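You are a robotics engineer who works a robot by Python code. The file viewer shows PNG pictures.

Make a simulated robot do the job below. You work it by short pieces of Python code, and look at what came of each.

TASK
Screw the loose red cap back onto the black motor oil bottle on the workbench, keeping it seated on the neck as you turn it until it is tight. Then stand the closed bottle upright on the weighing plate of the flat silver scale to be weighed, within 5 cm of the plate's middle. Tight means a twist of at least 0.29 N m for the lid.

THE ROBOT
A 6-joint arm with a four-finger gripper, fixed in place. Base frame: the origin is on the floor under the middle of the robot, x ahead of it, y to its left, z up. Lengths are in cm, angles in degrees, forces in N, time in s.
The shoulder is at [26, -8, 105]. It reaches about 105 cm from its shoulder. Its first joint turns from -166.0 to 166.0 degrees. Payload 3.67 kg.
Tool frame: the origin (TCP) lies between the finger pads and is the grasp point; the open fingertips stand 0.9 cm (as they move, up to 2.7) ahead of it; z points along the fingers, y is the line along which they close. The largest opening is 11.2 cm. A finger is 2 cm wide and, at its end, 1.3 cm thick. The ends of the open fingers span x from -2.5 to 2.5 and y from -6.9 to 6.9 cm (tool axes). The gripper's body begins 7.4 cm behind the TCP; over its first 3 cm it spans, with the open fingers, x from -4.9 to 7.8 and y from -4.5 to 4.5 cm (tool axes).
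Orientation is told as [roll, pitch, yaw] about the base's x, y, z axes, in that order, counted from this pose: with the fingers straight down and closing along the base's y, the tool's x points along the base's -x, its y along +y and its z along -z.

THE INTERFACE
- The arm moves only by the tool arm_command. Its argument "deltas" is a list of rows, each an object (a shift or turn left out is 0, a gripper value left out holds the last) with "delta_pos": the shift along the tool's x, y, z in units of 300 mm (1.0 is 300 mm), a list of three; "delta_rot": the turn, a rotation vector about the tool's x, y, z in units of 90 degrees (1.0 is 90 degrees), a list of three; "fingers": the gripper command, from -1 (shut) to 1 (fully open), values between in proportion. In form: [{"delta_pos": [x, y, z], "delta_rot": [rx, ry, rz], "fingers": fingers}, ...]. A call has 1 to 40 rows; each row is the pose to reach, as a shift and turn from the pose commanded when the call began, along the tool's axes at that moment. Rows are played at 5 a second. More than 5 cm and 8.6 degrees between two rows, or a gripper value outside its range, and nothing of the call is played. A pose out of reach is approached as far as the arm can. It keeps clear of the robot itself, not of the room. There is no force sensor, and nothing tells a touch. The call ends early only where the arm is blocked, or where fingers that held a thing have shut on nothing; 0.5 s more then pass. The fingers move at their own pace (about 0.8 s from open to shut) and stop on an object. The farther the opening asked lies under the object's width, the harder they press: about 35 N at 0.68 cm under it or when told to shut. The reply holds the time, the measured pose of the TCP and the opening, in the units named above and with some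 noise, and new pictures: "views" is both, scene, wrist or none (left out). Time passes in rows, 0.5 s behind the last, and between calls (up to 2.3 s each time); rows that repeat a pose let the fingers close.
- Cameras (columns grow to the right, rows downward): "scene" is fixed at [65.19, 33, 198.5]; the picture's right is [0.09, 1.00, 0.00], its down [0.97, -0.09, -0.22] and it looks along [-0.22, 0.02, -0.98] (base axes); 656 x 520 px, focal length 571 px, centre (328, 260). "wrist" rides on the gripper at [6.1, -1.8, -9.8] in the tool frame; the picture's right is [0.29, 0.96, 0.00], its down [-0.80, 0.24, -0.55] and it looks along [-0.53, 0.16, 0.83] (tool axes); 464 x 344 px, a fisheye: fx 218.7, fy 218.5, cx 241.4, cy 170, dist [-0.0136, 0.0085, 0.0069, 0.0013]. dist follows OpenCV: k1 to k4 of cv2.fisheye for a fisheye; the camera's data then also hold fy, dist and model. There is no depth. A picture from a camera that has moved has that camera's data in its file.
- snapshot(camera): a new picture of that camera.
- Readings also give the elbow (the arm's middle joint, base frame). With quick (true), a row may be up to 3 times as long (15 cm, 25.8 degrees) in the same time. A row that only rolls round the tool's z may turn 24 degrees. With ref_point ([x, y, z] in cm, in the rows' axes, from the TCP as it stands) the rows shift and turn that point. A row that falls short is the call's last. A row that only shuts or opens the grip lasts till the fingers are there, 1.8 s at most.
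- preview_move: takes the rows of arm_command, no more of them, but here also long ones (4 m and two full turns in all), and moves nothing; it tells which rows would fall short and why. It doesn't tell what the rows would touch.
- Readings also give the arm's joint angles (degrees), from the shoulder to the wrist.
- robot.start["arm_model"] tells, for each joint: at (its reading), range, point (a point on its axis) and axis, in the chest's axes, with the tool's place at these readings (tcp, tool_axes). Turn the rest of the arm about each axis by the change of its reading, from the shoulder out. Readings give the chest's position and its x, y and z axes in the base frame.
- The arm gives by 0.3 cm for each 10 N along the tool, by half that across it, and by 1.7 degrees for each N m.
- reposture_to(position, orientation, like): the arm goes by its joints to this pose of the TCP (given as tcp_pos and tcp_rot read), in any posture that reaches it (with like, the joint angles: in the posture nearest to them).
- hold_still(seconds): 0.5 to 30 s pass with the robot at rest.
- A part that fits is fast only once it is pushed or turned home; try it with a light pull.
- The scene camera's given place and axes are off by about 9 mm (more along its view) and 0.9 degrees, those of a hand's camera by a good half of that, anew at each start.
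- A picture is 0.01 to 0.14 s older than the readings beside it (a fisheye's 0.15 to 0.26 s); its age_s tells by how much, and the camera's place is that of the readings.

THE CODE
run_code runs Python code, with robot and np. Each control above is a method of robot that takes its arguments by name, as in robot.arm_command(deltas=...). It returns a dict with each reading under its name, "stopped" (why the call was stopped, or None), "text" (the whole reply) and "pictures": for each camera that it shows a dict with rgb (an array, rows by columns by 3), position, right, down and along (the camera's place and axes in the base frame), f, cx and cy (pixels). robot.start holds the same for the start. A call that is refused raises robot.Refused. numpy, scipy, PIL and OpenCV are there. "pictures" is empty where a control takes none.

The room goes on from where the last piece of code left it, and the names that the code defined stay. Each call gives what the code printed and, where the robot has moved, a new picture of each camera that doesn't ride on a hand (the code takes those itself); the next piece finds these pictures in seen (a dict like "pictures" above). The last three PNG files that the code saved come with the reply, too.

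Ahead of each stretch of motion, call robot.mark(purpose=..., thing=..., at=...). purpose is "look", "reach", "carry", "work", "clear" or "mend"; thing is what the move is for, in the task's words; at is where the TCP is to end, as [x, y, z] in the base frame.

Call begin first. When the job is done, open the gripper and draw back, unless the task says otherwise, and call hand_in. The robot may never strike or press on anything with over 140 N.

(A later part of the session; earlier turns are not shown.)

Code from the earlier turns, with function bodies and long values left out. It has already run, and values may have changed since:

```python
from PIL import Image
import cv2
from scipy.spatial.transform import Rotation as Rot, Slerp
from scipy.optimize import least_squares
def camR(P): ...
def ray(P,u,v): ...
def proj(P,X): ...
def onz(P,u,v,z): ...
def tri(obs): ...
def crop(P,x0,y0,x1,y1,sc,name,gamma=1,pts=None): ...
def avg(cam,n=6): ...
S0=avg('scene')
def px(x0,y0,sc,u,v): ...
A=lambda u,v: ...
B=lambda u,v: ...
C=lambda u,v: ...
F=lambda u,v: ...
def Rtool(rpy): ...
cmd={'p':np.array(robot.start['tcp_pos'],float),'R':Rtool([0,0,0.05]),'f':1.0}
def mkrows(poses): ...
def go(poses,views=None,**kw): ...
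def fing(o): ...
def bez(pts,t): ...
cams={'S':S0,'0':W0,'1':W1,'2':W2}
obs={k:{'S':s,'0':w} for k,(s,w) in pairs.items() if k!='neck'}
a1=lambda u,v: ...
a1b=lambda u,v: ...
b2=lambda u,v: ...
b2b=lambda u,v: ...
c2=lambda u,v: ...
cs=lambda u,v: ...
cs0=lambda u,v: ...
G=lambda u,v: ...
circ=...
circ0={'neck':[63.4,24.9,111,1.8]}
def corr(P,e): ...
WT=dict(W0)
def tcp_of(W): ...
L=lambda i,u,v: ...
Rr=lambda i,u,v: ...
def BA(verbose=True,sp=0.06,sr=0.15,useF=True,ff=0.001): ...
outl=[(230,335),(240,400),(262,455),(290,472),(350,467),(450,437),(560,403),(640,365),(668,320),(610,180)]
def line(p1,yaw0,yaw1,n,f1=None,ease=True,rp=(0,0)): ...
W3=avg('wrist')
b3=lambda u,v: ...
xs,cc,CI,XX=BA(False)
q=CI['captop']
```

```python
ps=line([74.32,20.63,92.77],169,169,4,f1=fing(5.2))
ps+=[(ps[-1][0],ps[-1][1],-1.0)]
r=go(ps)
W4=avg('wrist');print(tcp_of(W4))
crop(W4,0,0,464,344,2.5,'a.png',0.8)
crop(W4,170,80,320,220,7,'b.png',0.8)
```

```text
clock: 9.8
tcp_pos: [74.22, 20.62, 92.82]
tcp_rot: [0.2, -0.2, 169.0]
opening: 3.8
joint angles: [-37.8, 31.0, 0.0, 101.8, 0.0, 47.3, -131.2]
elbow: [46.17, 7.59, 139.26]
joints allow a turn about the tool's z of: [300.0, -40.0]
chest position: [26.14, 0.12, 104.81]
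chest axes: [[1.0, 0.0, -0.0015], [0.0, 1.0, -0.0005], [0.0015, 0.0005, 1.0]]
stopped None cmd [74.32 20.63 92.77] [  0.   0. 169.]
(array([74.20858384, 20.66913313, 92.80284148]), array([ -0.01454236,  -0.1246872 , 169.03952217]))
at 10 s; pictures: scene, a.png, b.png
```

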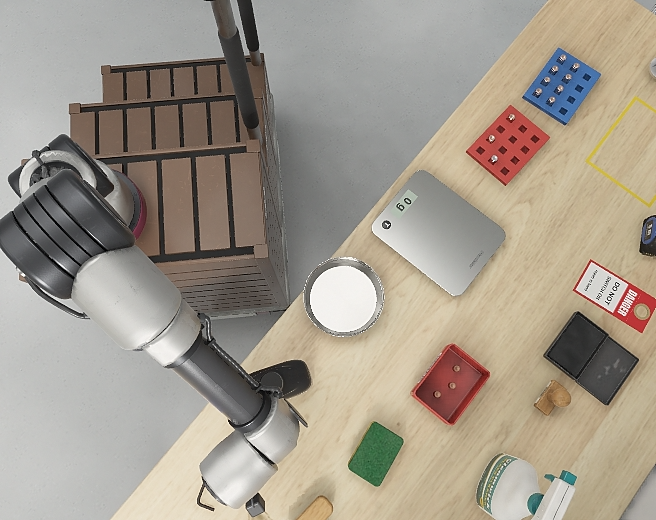

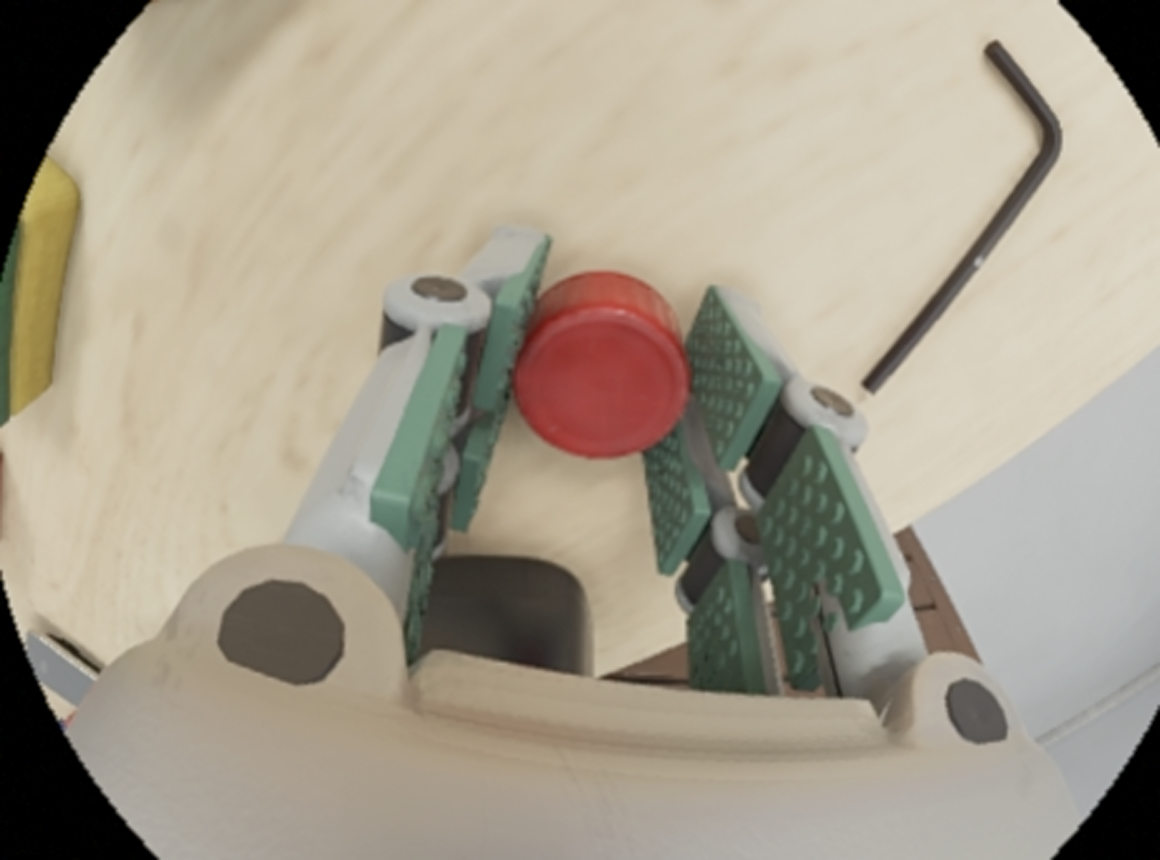

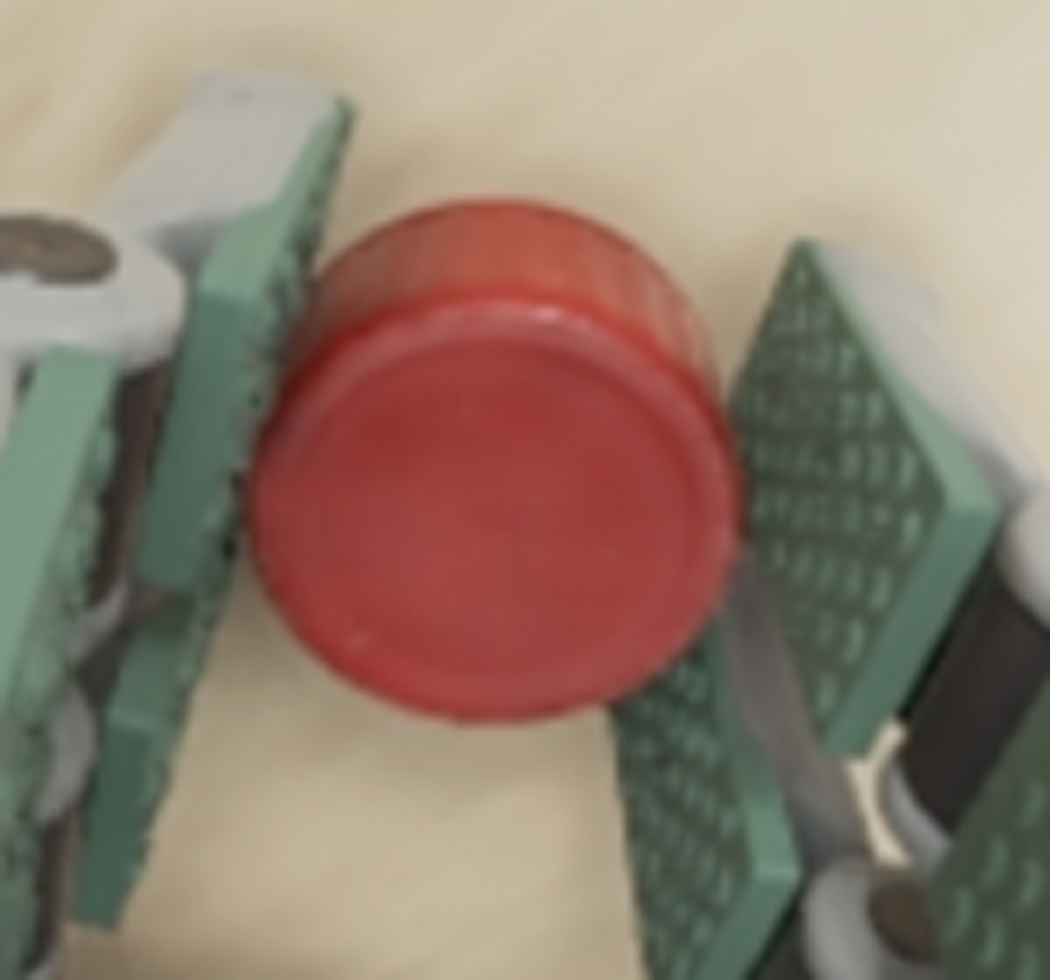

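```python
b4=lambda u,v:px(170,80,7,u,v)
Wc=corr(WT,xs[6:12])
def fitc(P,pts,x0,r=None,z=None):
    def f(q):
        rr=q[3] if r is None else r; zz=q[2] if z is None else z
        return [np.linalg.norm(onz(P,*p,zz)[:2]-q[:2])-rr for p in pts]+[1e-4*(q[3]-rr),1e-4*(q[2]-zz)]
    s=least_squares(f,x0);q=s.x.copy()
    if r is not None:q[3]=r
    if z is not None:q[2]=z
    return q.round(2),np.abs(s.fun).max().round(3)
top=[b4(*p) for p in [(246,497),(748,510),(495,726),(330,668),(660,678),(500,293),(340,345),(665,350)]]
bot=[b4(*p) for p in [(495,199),(400,220),(600,226),(335,268),(680,300)]]
print(fitc(Wc,top,[0,0,1,2],r=1.98),fitc(Wc,bot,[0,0,3,2],r=2.0,z=2.9))
p0=cmd['p'].copy();tg=np.array([63.42,25.73,117.0])
n=13
ps=[(bez([p0,p0+[0,0,13],[p0[0]+.3,p0[1],120],[69,23,120],tg],t),Rtool([0,0,169+39*t*t*(3-2*t)]),None) for t in np.arange(1,n+1)/n]
for p in ps: print(p[0].round(1),end=' ')
robot.mark(purpose='carry',thing='red cap',at=[63.3,25.7,112.6])
r=go(ps)
W5=avg('wrist');print(tcp_of(W5))
crop(W5,0,0,464,344,2.5,'a.png',0.8)
crop(W5,170,60,320,200,7,'b.png',0.6)
```

```text
(array([-0.12,  0.08,  1.13,  1.98]), np.float64(0.029)) (array([-0.03,  0.  ,  2.9 ,  2.  ]), np.float64(0.041))
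[74.3 20.6 96.8] [ 74.3  20.7 100.7] [ 74.1  20.7 104.5] [ 73.9  20.9 107.9] [ 73.4  21.1 110.9] [ 72.8  21.4 113.5] [ 72.   21.7 115.5] [ 71.   22.2 117. ] [ 69.7  22.8 117.9] [ 68.3  23.4 118.3] [ 66.8  24.1 118.3] [ 65.1  24.9 117.8] [ 63.4  25.7 117. ] clock: 12.8
tcp_pos: [63.41, 25.46, 116.95]
tcp_rot: [0.0, 0.3, -152.3]
opening: 3.8
joint angles: [-50.0, 11.0, 0.0, 92.7, -0.2, 75.9, -157.7]
elbow: [33.95, 1.0, 145.79]
joints allow a turn about the tool's z of: [330.0, -10.0]
chest position: [26.12, 0.12, 104.82]
chest axes: [[1.0, -0.0001, -0.0013], [0.0001, 1.0, -0.0005], [0.0013, 0.0005, 1.0]]
stopped None cmd [ 63.42  25.73 117.  ] [   0.    0. -152.]
(array([ 63.40441341,  25.6856124 , 117.0456934 ]), array([  -0.12099436,    0.19333243, -152.31433411]))
at 13 s; pictures: scene, a.png, b.png
```

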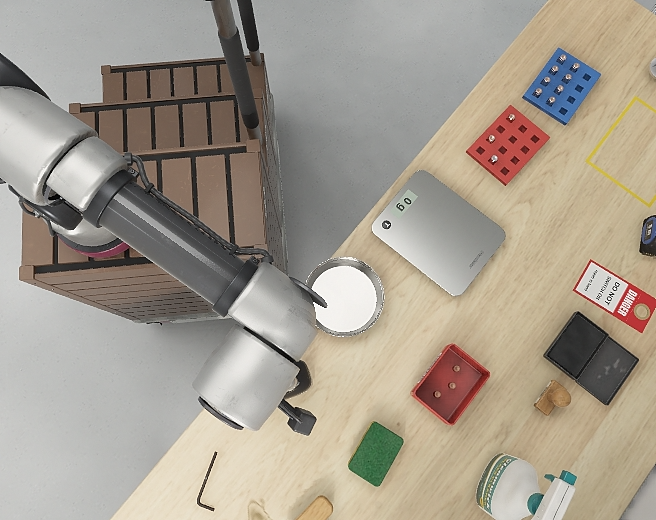

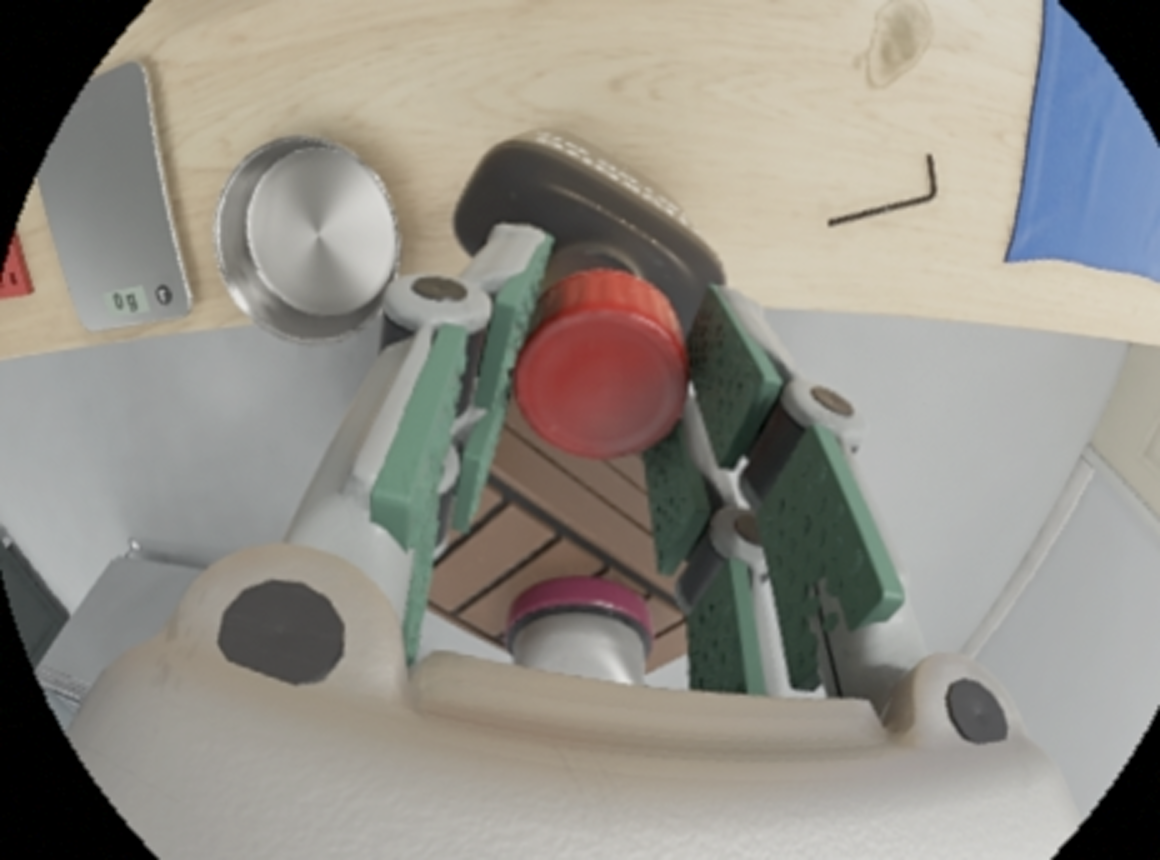

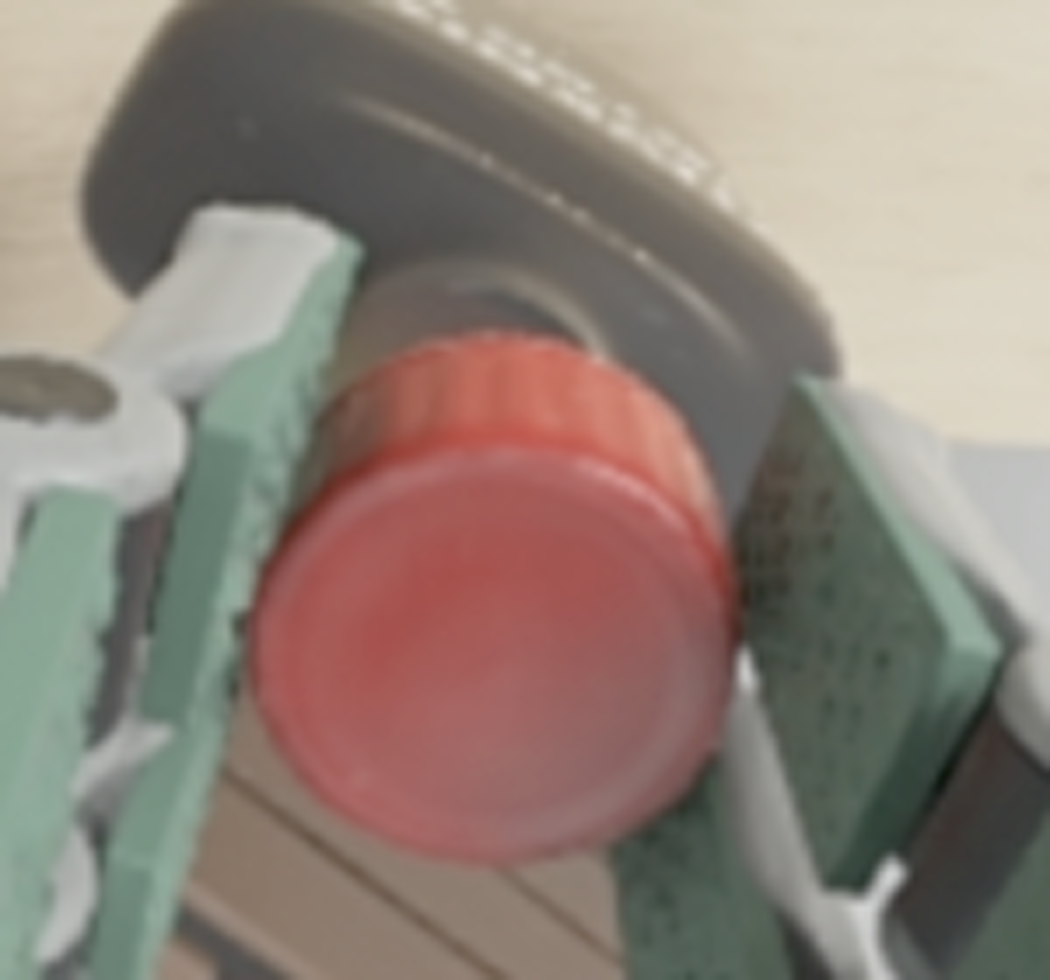

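```python
cams['4']=W4;cams['5']=W5
obs['allen_end'].update({'4':G(868,389),'5':G(829,223)});obs['allen_short'].update({'4':G(991,45),'5':G(930,154)});obs['allen_corner'].update({'4':G(1053,138),'5':G(932,195)})
obs['dish']['5']=G(319,235);obs['tare']['5']=G(164,295);obs['zero']['5']=G(118,301);obs['cloth2']['5']=G(1007,262)
xs,cc,CI,XX=BA(False,sp=0.07,sr=0.17)
q=CI['neck'];a=np.linspace(0,2*np.pi,40)
pts=proj(cc['5'],np.stack([q[0]+q[3]*np.cos(a),q[1]+q[3]*np.sin(a),a*0+q[2]],1))
crop(W5,195,80,285,150,12,'a.png',0.5,pts)
im=W5['rgb'][80:150,195:285].astype(float);im=np.clip((im-30)/70,0,1)*255
Image.fromarray(cv2.resize(im.astype(np.uint8),None,fx=12,fy=12,interpolation=cv2.INTER_CUBIC)).save('b.png')
```

```text
scene [-0.2  -0.42  0.54 -0.12  0.85 -0.14] wrist [-0.02  0.16  0.69 -0.17  0.26 -0.19] [0.03 0.07 0.13 0.11 0.12 0.11] table 89.89 0.16 rms 0.6956056619318455
[[ 0.04 -0.03  0.05  0.08  0.04 -0.22]
 [-0.05  0.01 -0.01 -0.01  0.2  -0.17]
 [ 0.06  0.06 -0.07 -0.18 -0.48  0.59]
 [-0.05  0.02  0.06 -0.01  0.14 -0.28]
 [-0.   -0.01  0.05 -0.   -0.06 -0.01]
 [ 0.07  0.01 -0.04  0.03  0.32  0.  ]]
fing [ 0.837  1.876  2.343 -0.007  0.004 -0.003  2.47   0.535 -0.    -0.   ]
neck [ 63.27  25.73 110.85   1.71] [0.06 0.05 0.14 0.02]
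captop [74.05 20.6  91.77  1.92] [0.09 0.05 0.22 0.03]
at 13 s; pictures: a.png, b.png
```

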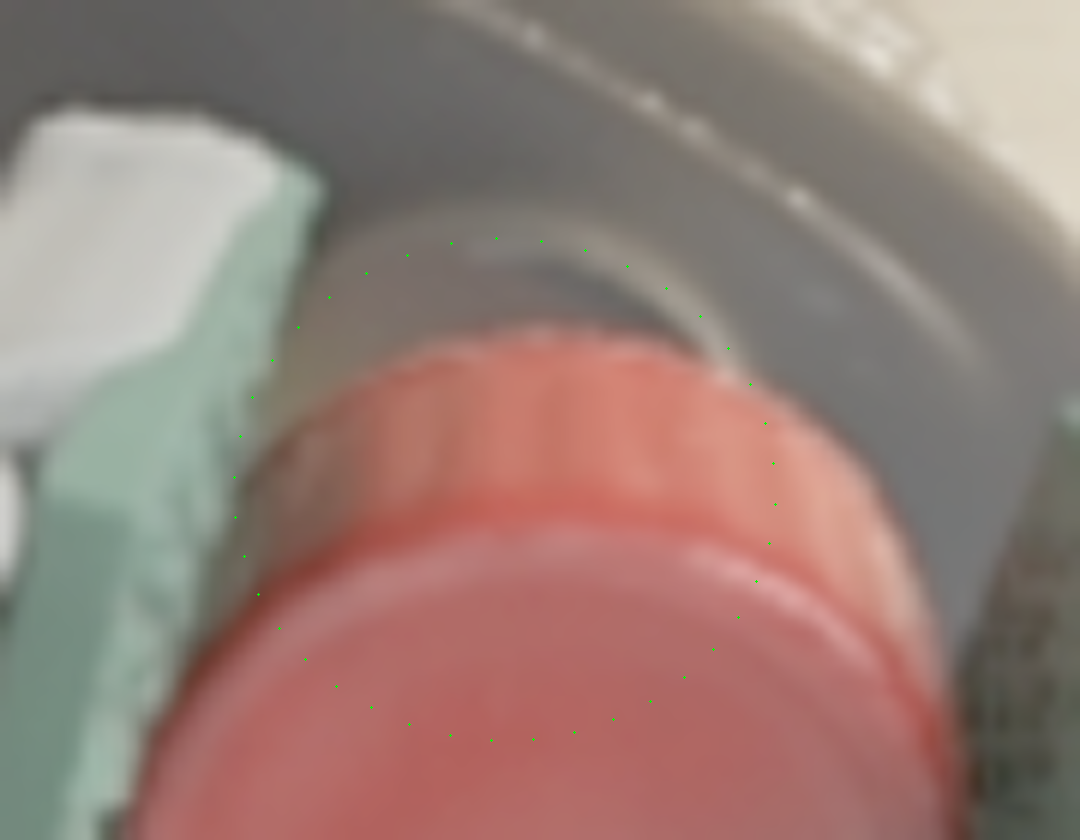

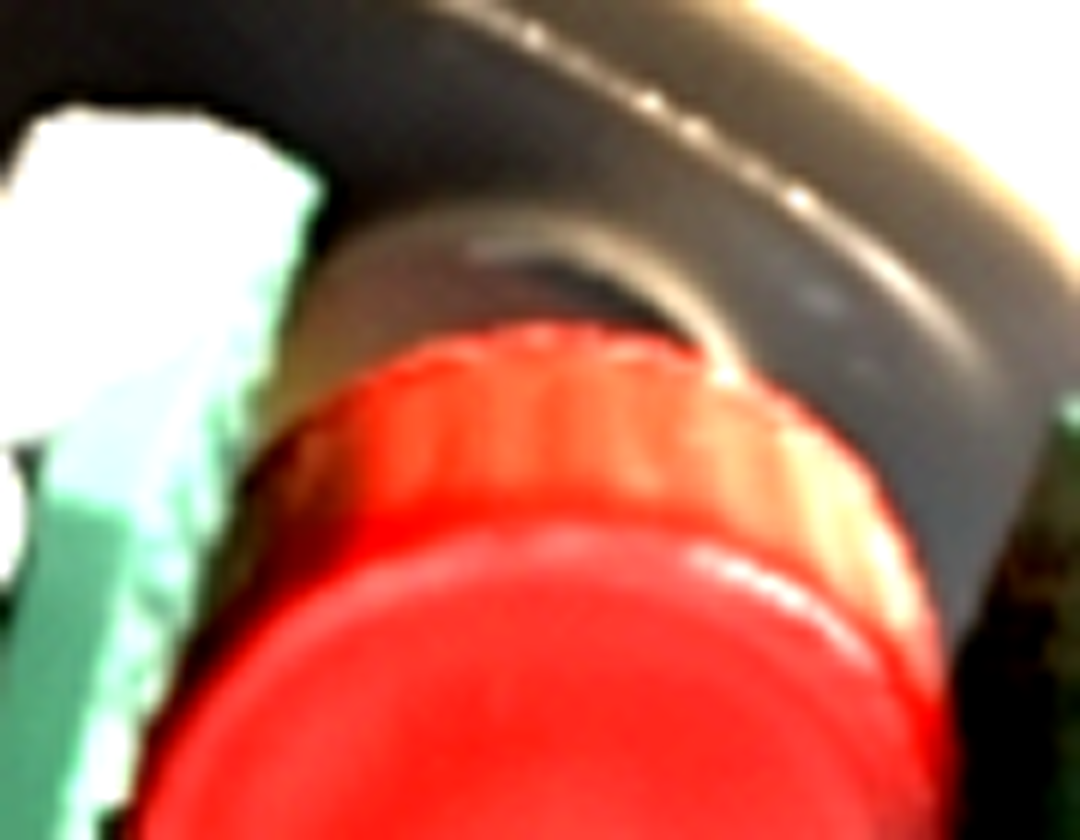

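```python
ps=line([63.38,25.82,114.2],208,215,3)
ps+=[(np.array([63.38,25.82,z]),Rtool([0,0,215]),None) for z in (113.7,113.25,112.85,112.5)]
r=go(ps)
W6=avg('wrist');print(tcp_of(W6))
crop(W6,0,0,464,344,2.5,'a.png',0.8)
crop(W6,170,60,320,200,7,'b.png',0.6)
```

```text
clock: 14.6
tcp_pos: [63.42, 25.71, 113.39]
tcp_rot: [0.0, 0.5, -145.0]
opening: 3.75
joint angles: [-50.1, 11.9, 0.0, 97.3, -0.2, 70.3, -164.7]
elbow: [34.23, 1.61, 145.64]
joints allow a turn about the tool's z of: [330.0, 0.0]
chest position: [26.08, 0.07, 104.83]
chest axes: [[1.0, 0.0, -0.0009], [0.0, 1.0, 0.0], [0.0009, 0.0, 1.0]]
stopped None cmd [ 63.38  25.82 112.5 ] [   0.    0. -145.]
(array([ 63.32123467,  25.71229716, 113.34473218]), array([   0.01267501,    0.43154665, -145.0723024 ]))
at 15 s; pictures: scene, a.png, b.png
```

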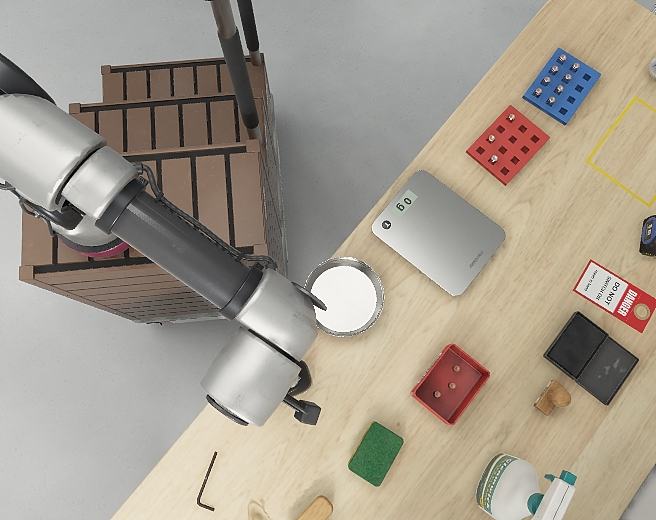

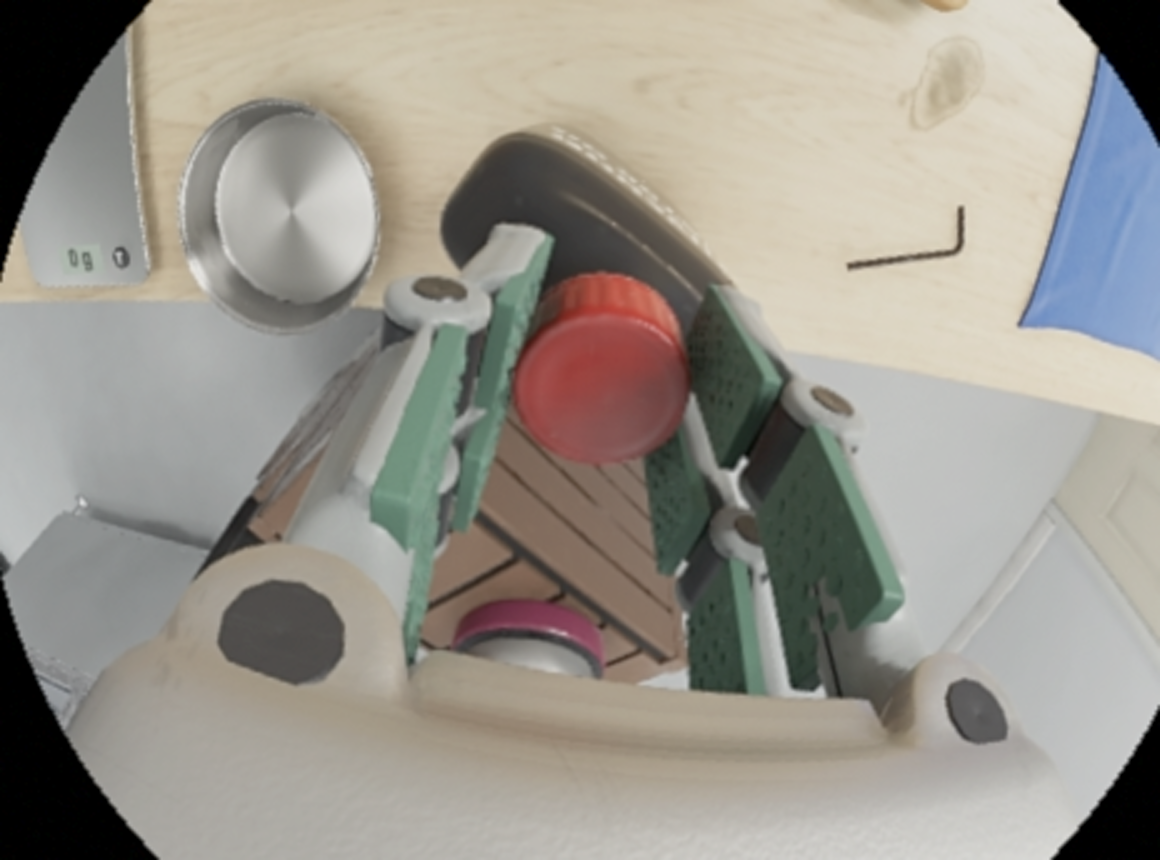

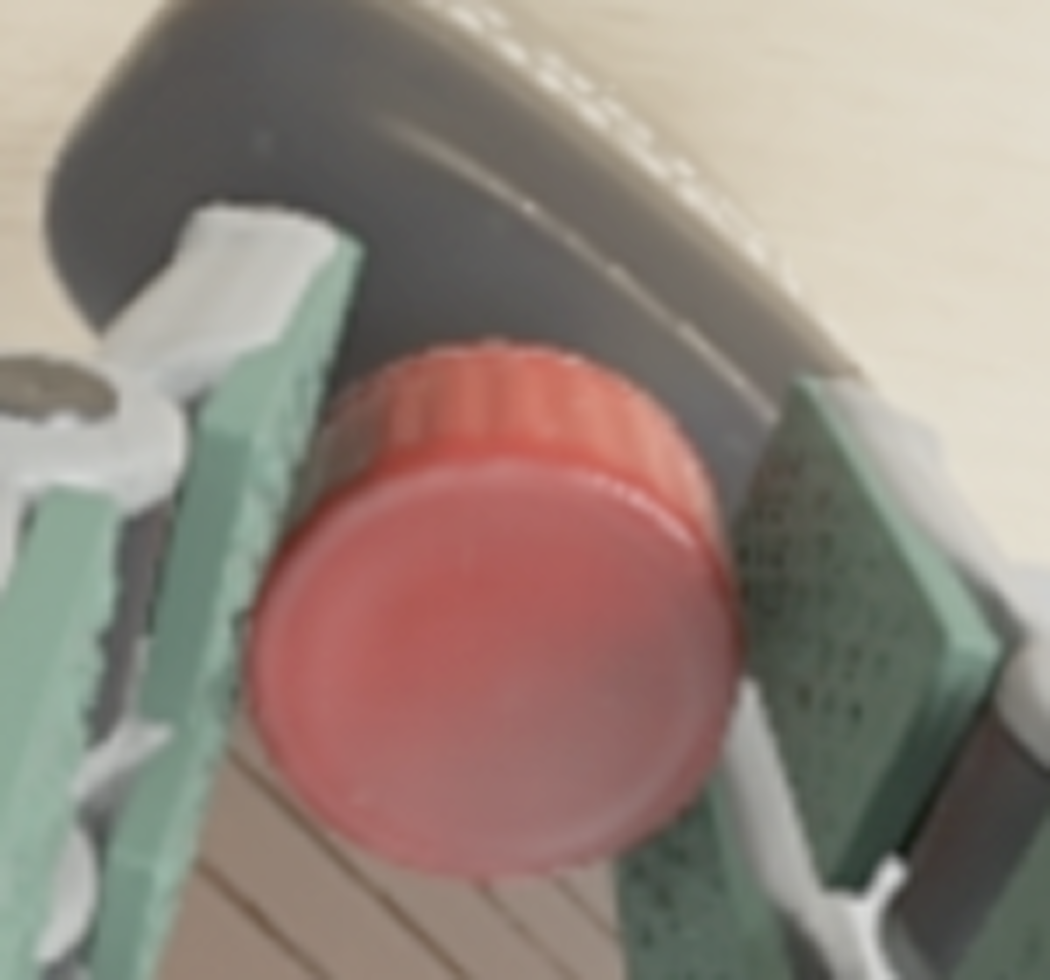

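```python
robot.mark(purpose='work',thing='red cap',at=[63.3,25.7,113.0])
ps=line([63.35,25.80,112.65],215,55,8,ease=False)
r=go(ps)
W7=avg('wrist');print(tcp_of(W7))
crop(W7,0,0,464,344,2.5,'a.png',0.8)
crop(W7,170,60,320,200,7,'b.png',0.6)
```

```text
clock: 16.8
tcp_pos: [63.35, 25.57, 113.17]
tcp_rot: [-0.2, 0.1, 55.0]
opening: 3.75
joint angles: [-50.2, 12.1, 0.0, 97.2, -0.3, 70.7, -4.7]
elbow: [34.17, 1.94, 145.57]
joints allow a turn about the tool's z of: [170.0, -160.0]
chest position: [26.1, 0.11, 104.83]
chest axes: [[1.0, 0.0001, -0.0012], [-0.0001, 1.0, -0.0004], [0.0012, 0.0004, 1.0]]
stopped None cmd [ 63.35  25.8  112.65] [ 0.  0. 55.]
(array([ 63.37635971,  25.80405854, 113.10898029]), array([-0.25707965,  0.12271155, 54.92304065]))
at 17 s; pictures: scene, a.png, b.png
```

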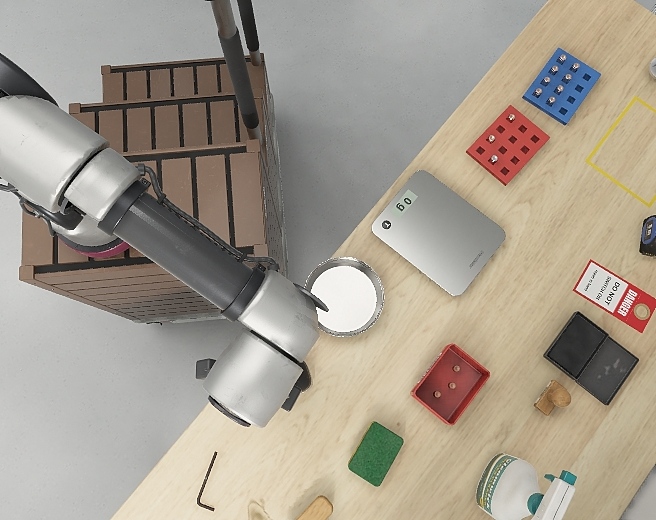

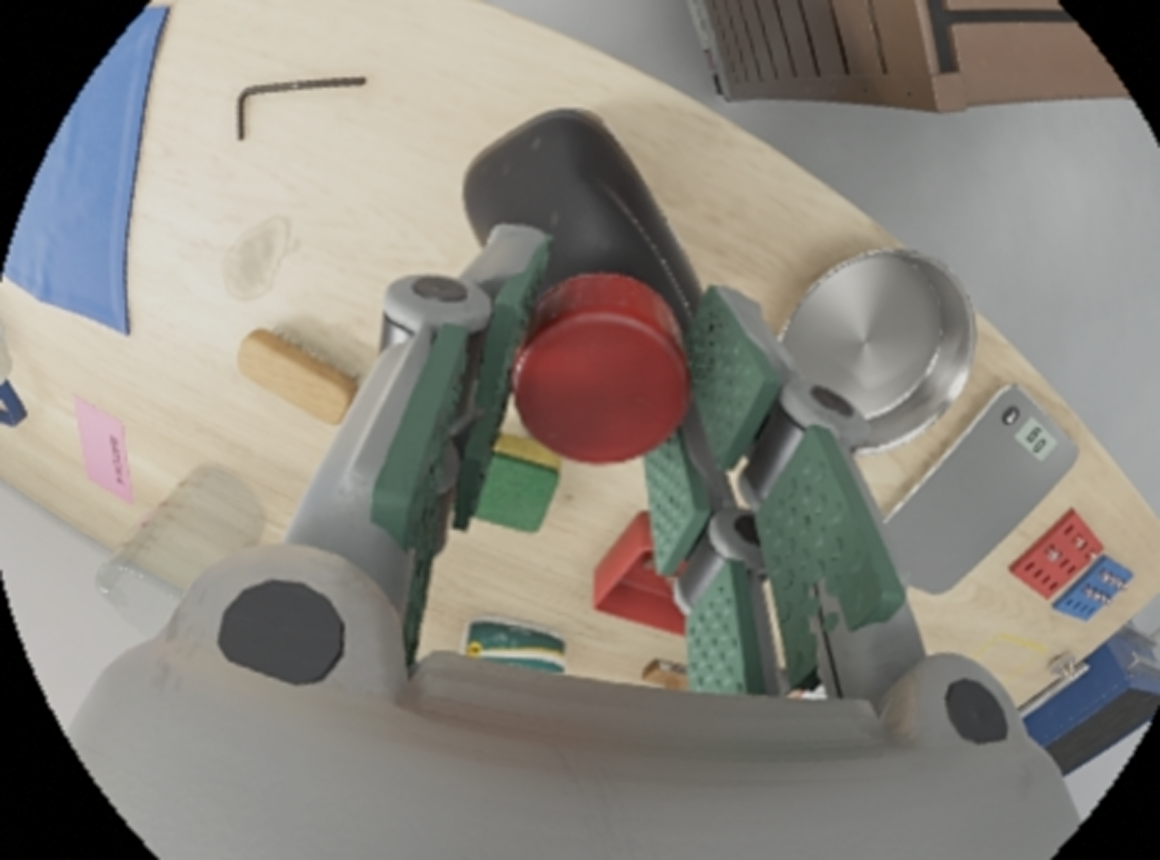

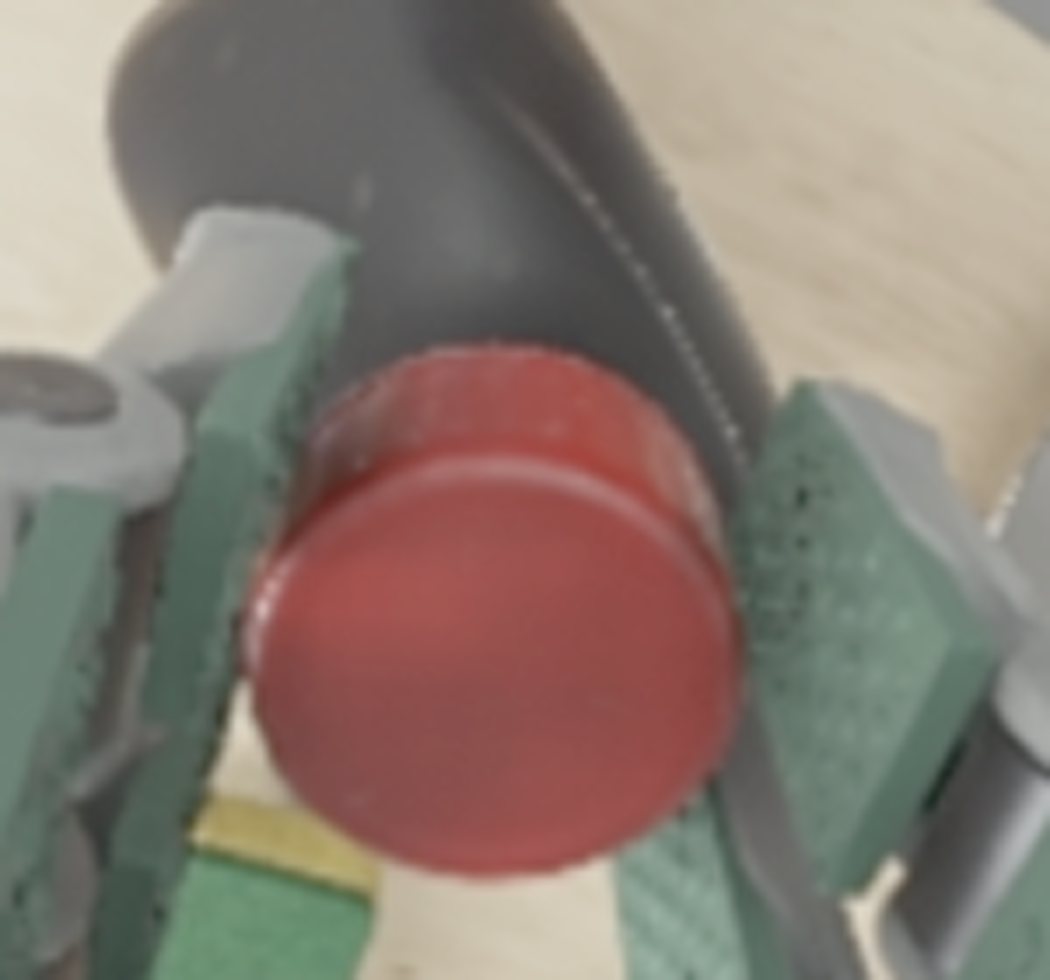

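```python
outl=[(228,335),(240,400),(262,455),(290,472),(350,467),(450,437),(560,403),(640,365),(668,320),(655,250),(630,195),(600,178),(540,180),(450,208),(350,243),(260,292)]
BO=np.array([onz(cc['S'],*cs0(*p),104.5) for p in outl])
def over(W,name,ang=0,dxy=(0,0,0)):
    c=np.array([63.27,25.73,0]);X=(BO-c)@Rot.from_euler('z',ang,degrees=True).as_matrix().T+c+dxy
    pts=proj(corr(W,xs[6:12]),X)
    im=cv2.resize((((W['rgb']/255.)**.75)*255).astype(np.uint8),None,fx=2.5,fy=2.5,interpolation=cv2.INTER_CUBIC)
    for p in pts: cv2.circle(im,(int((p[0]+.5)*2.5),int((p[1]+.5)*2.5)),2,(255,0,255),-1)
    Image.fromarray(im).save(name)
over(W7,'c.png')
ps=line([63.35,25.80,112.2],55,-105,9,ease=False)
r=go(ps)
W8=avg('wrist');print(tcp_of(W8))
over(W8,'a.png')
crop(W8,170,60,320,200,7,'b.png',0.6)
```

```text
clock: 19.2
tcp_pos: [63.33, 25.81, 113.11]
tcp_rot: [0.1, 0.2, -104.3]
opening: 3.75
joint angles: [-50.1, 12.1, 0.0, 97.4, 0.0, 70.2, 154.6]
elbow: [34.34, 1.76, 145.57]
joints allow a turn about the tool's z of: [10.0, -320.0]
chest position: [26.08, 0.09, 104.84]
chest axes: [[1.0, 0.0, -0.0009], [0.0, 1.0, -0.0002], [0.0009, 0.0002, 1.0]]
stopped None cmd [ 63.35  25.8  112.2 ] [   0.    0. -105.]
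(array([ 63.19456701,  25.88428065, 113.00418362]), array([   0.06723518,    0.26336318, -104.5290813 ]))
at 19 s; pictures: scene, c.png, a.png, b.png
```

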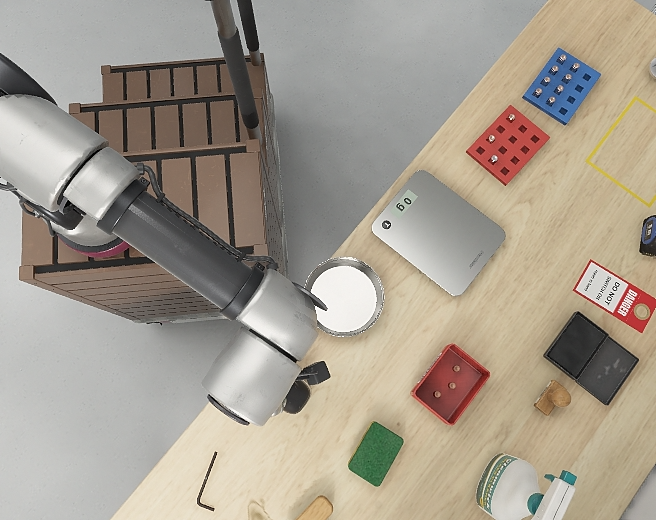

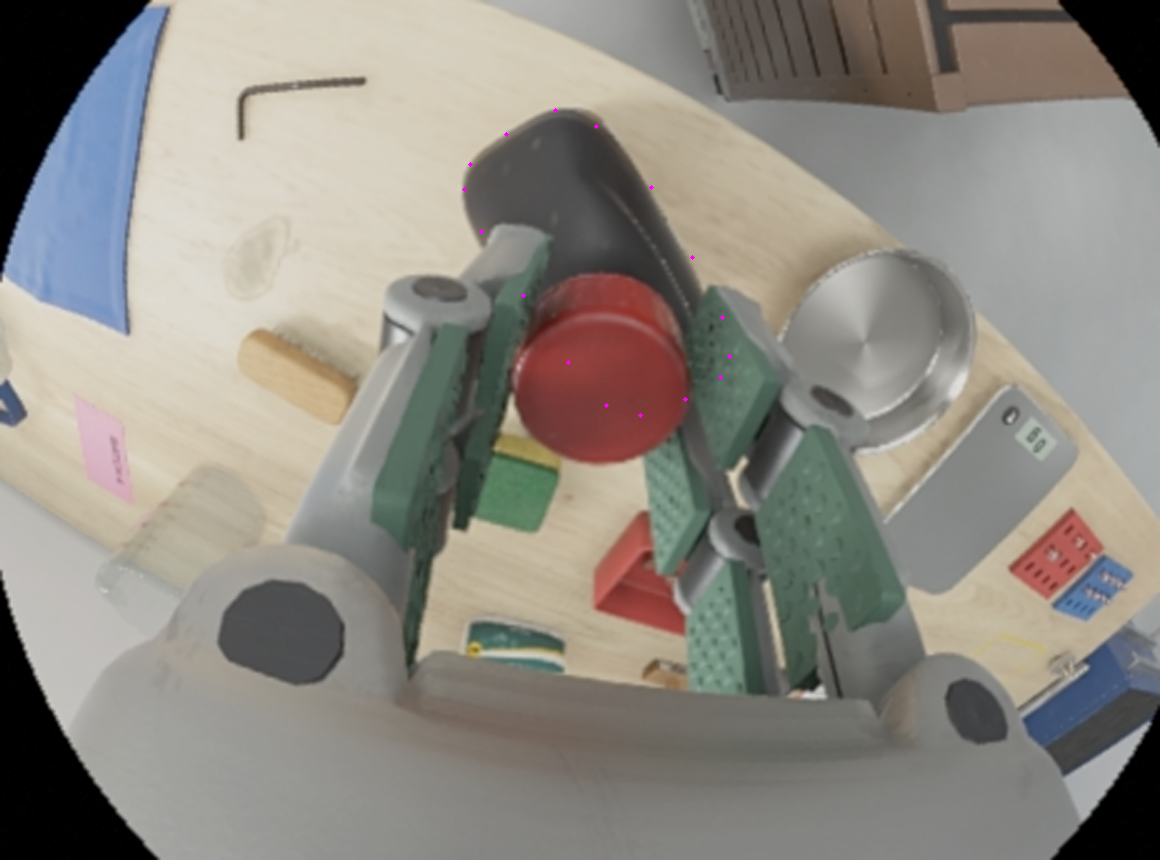

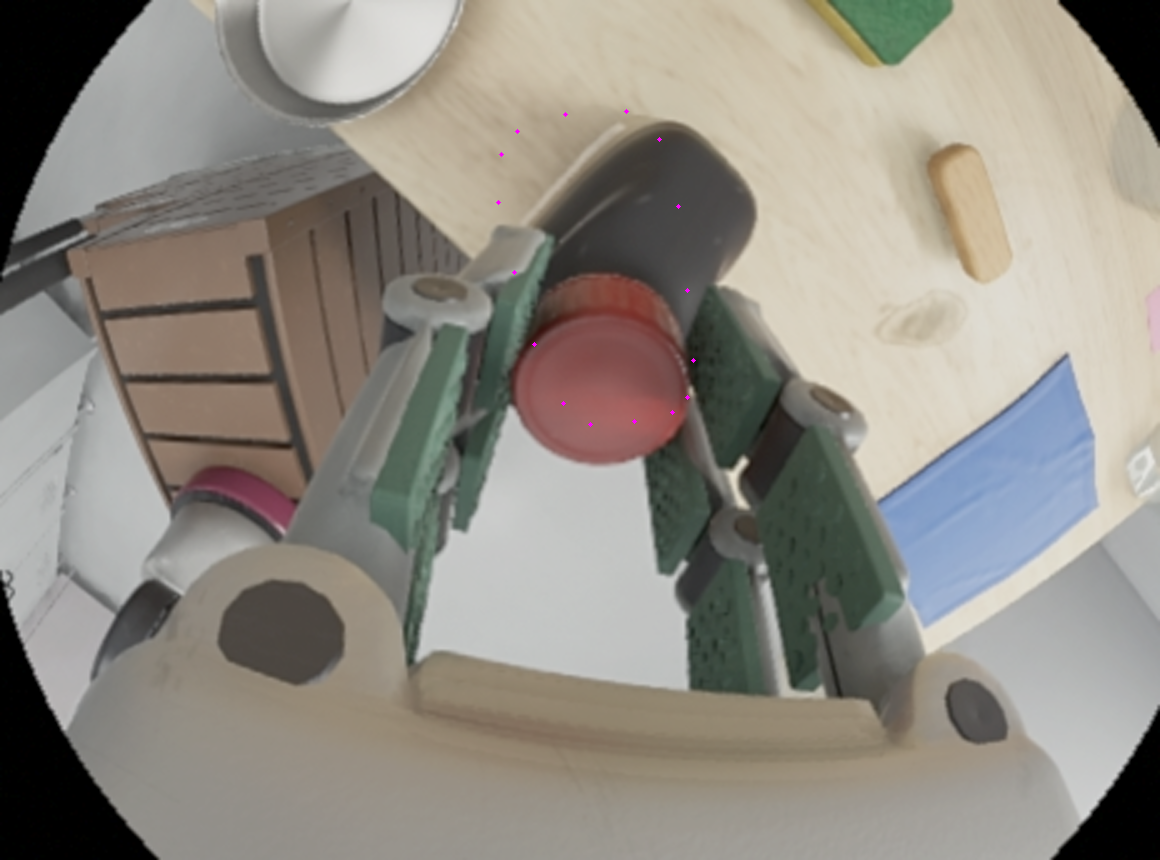

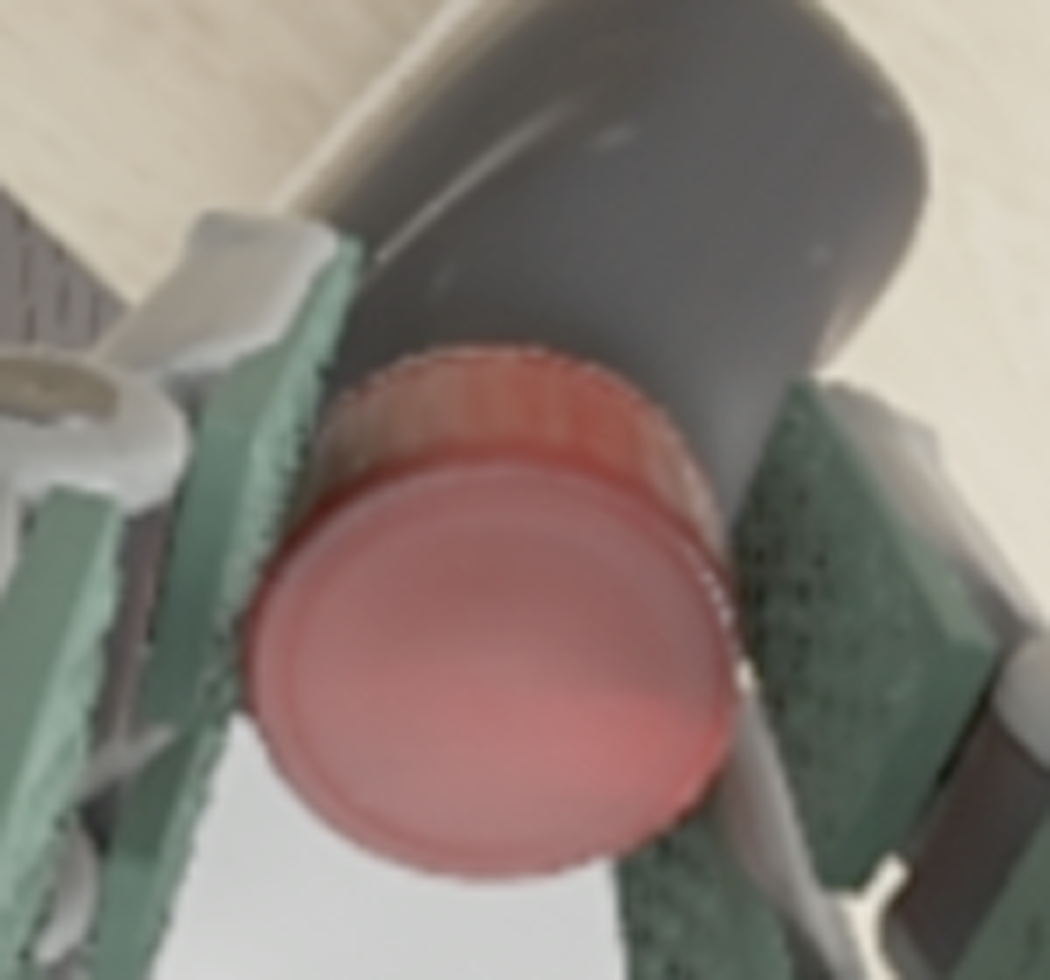

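```python
ps=[(np.array([63.35,25.80,z]),Rtool([0,0,y]),None) for z,y in [(111.85,-105.5),(111.6,-107),(111.55,-110),(111.55,-113),(111.55,-116),(111.55,-119)]]
r=go(ps)
W9=avg('wrist');print(tcp_of(W9))
over(W8,'c.png',-35)
over(W9,'a.png',-35)
crop(W9,170,60,320,200,7,'b.png',0.6)
```

```text
clock: 20.7
tcp_pos: [63.28, 25.72, 112.97]
tcp_rot: [0.2, 0.5, -117.9]
opening: 3.75
joint angles: [-50.3, 12.1, 0.0, 97.5, -0.1, 69.8, 168.2]
elbow: [34.11, 1.74, 145.61]
joints allow a turn about the tool's z of: [0.0, -340.0]
chest position: [26.04, 0.06, 104.85]
chest axes: [[1.0, 0.0, -0.0005], [0.0, 1.0, 0.0001], [0.0005, -0.0001, 1.0]]
stopped None cmd [ 63.35  25.8  111.55] [   0.    0. -119.]
(array([ 63.1537773 ,  25.89529437, 113.08954665]), array([   0.07857967,    0.50068987, -117.85052411]))
at 21 s; pictures: scene, c.png, a.png, b.png
```

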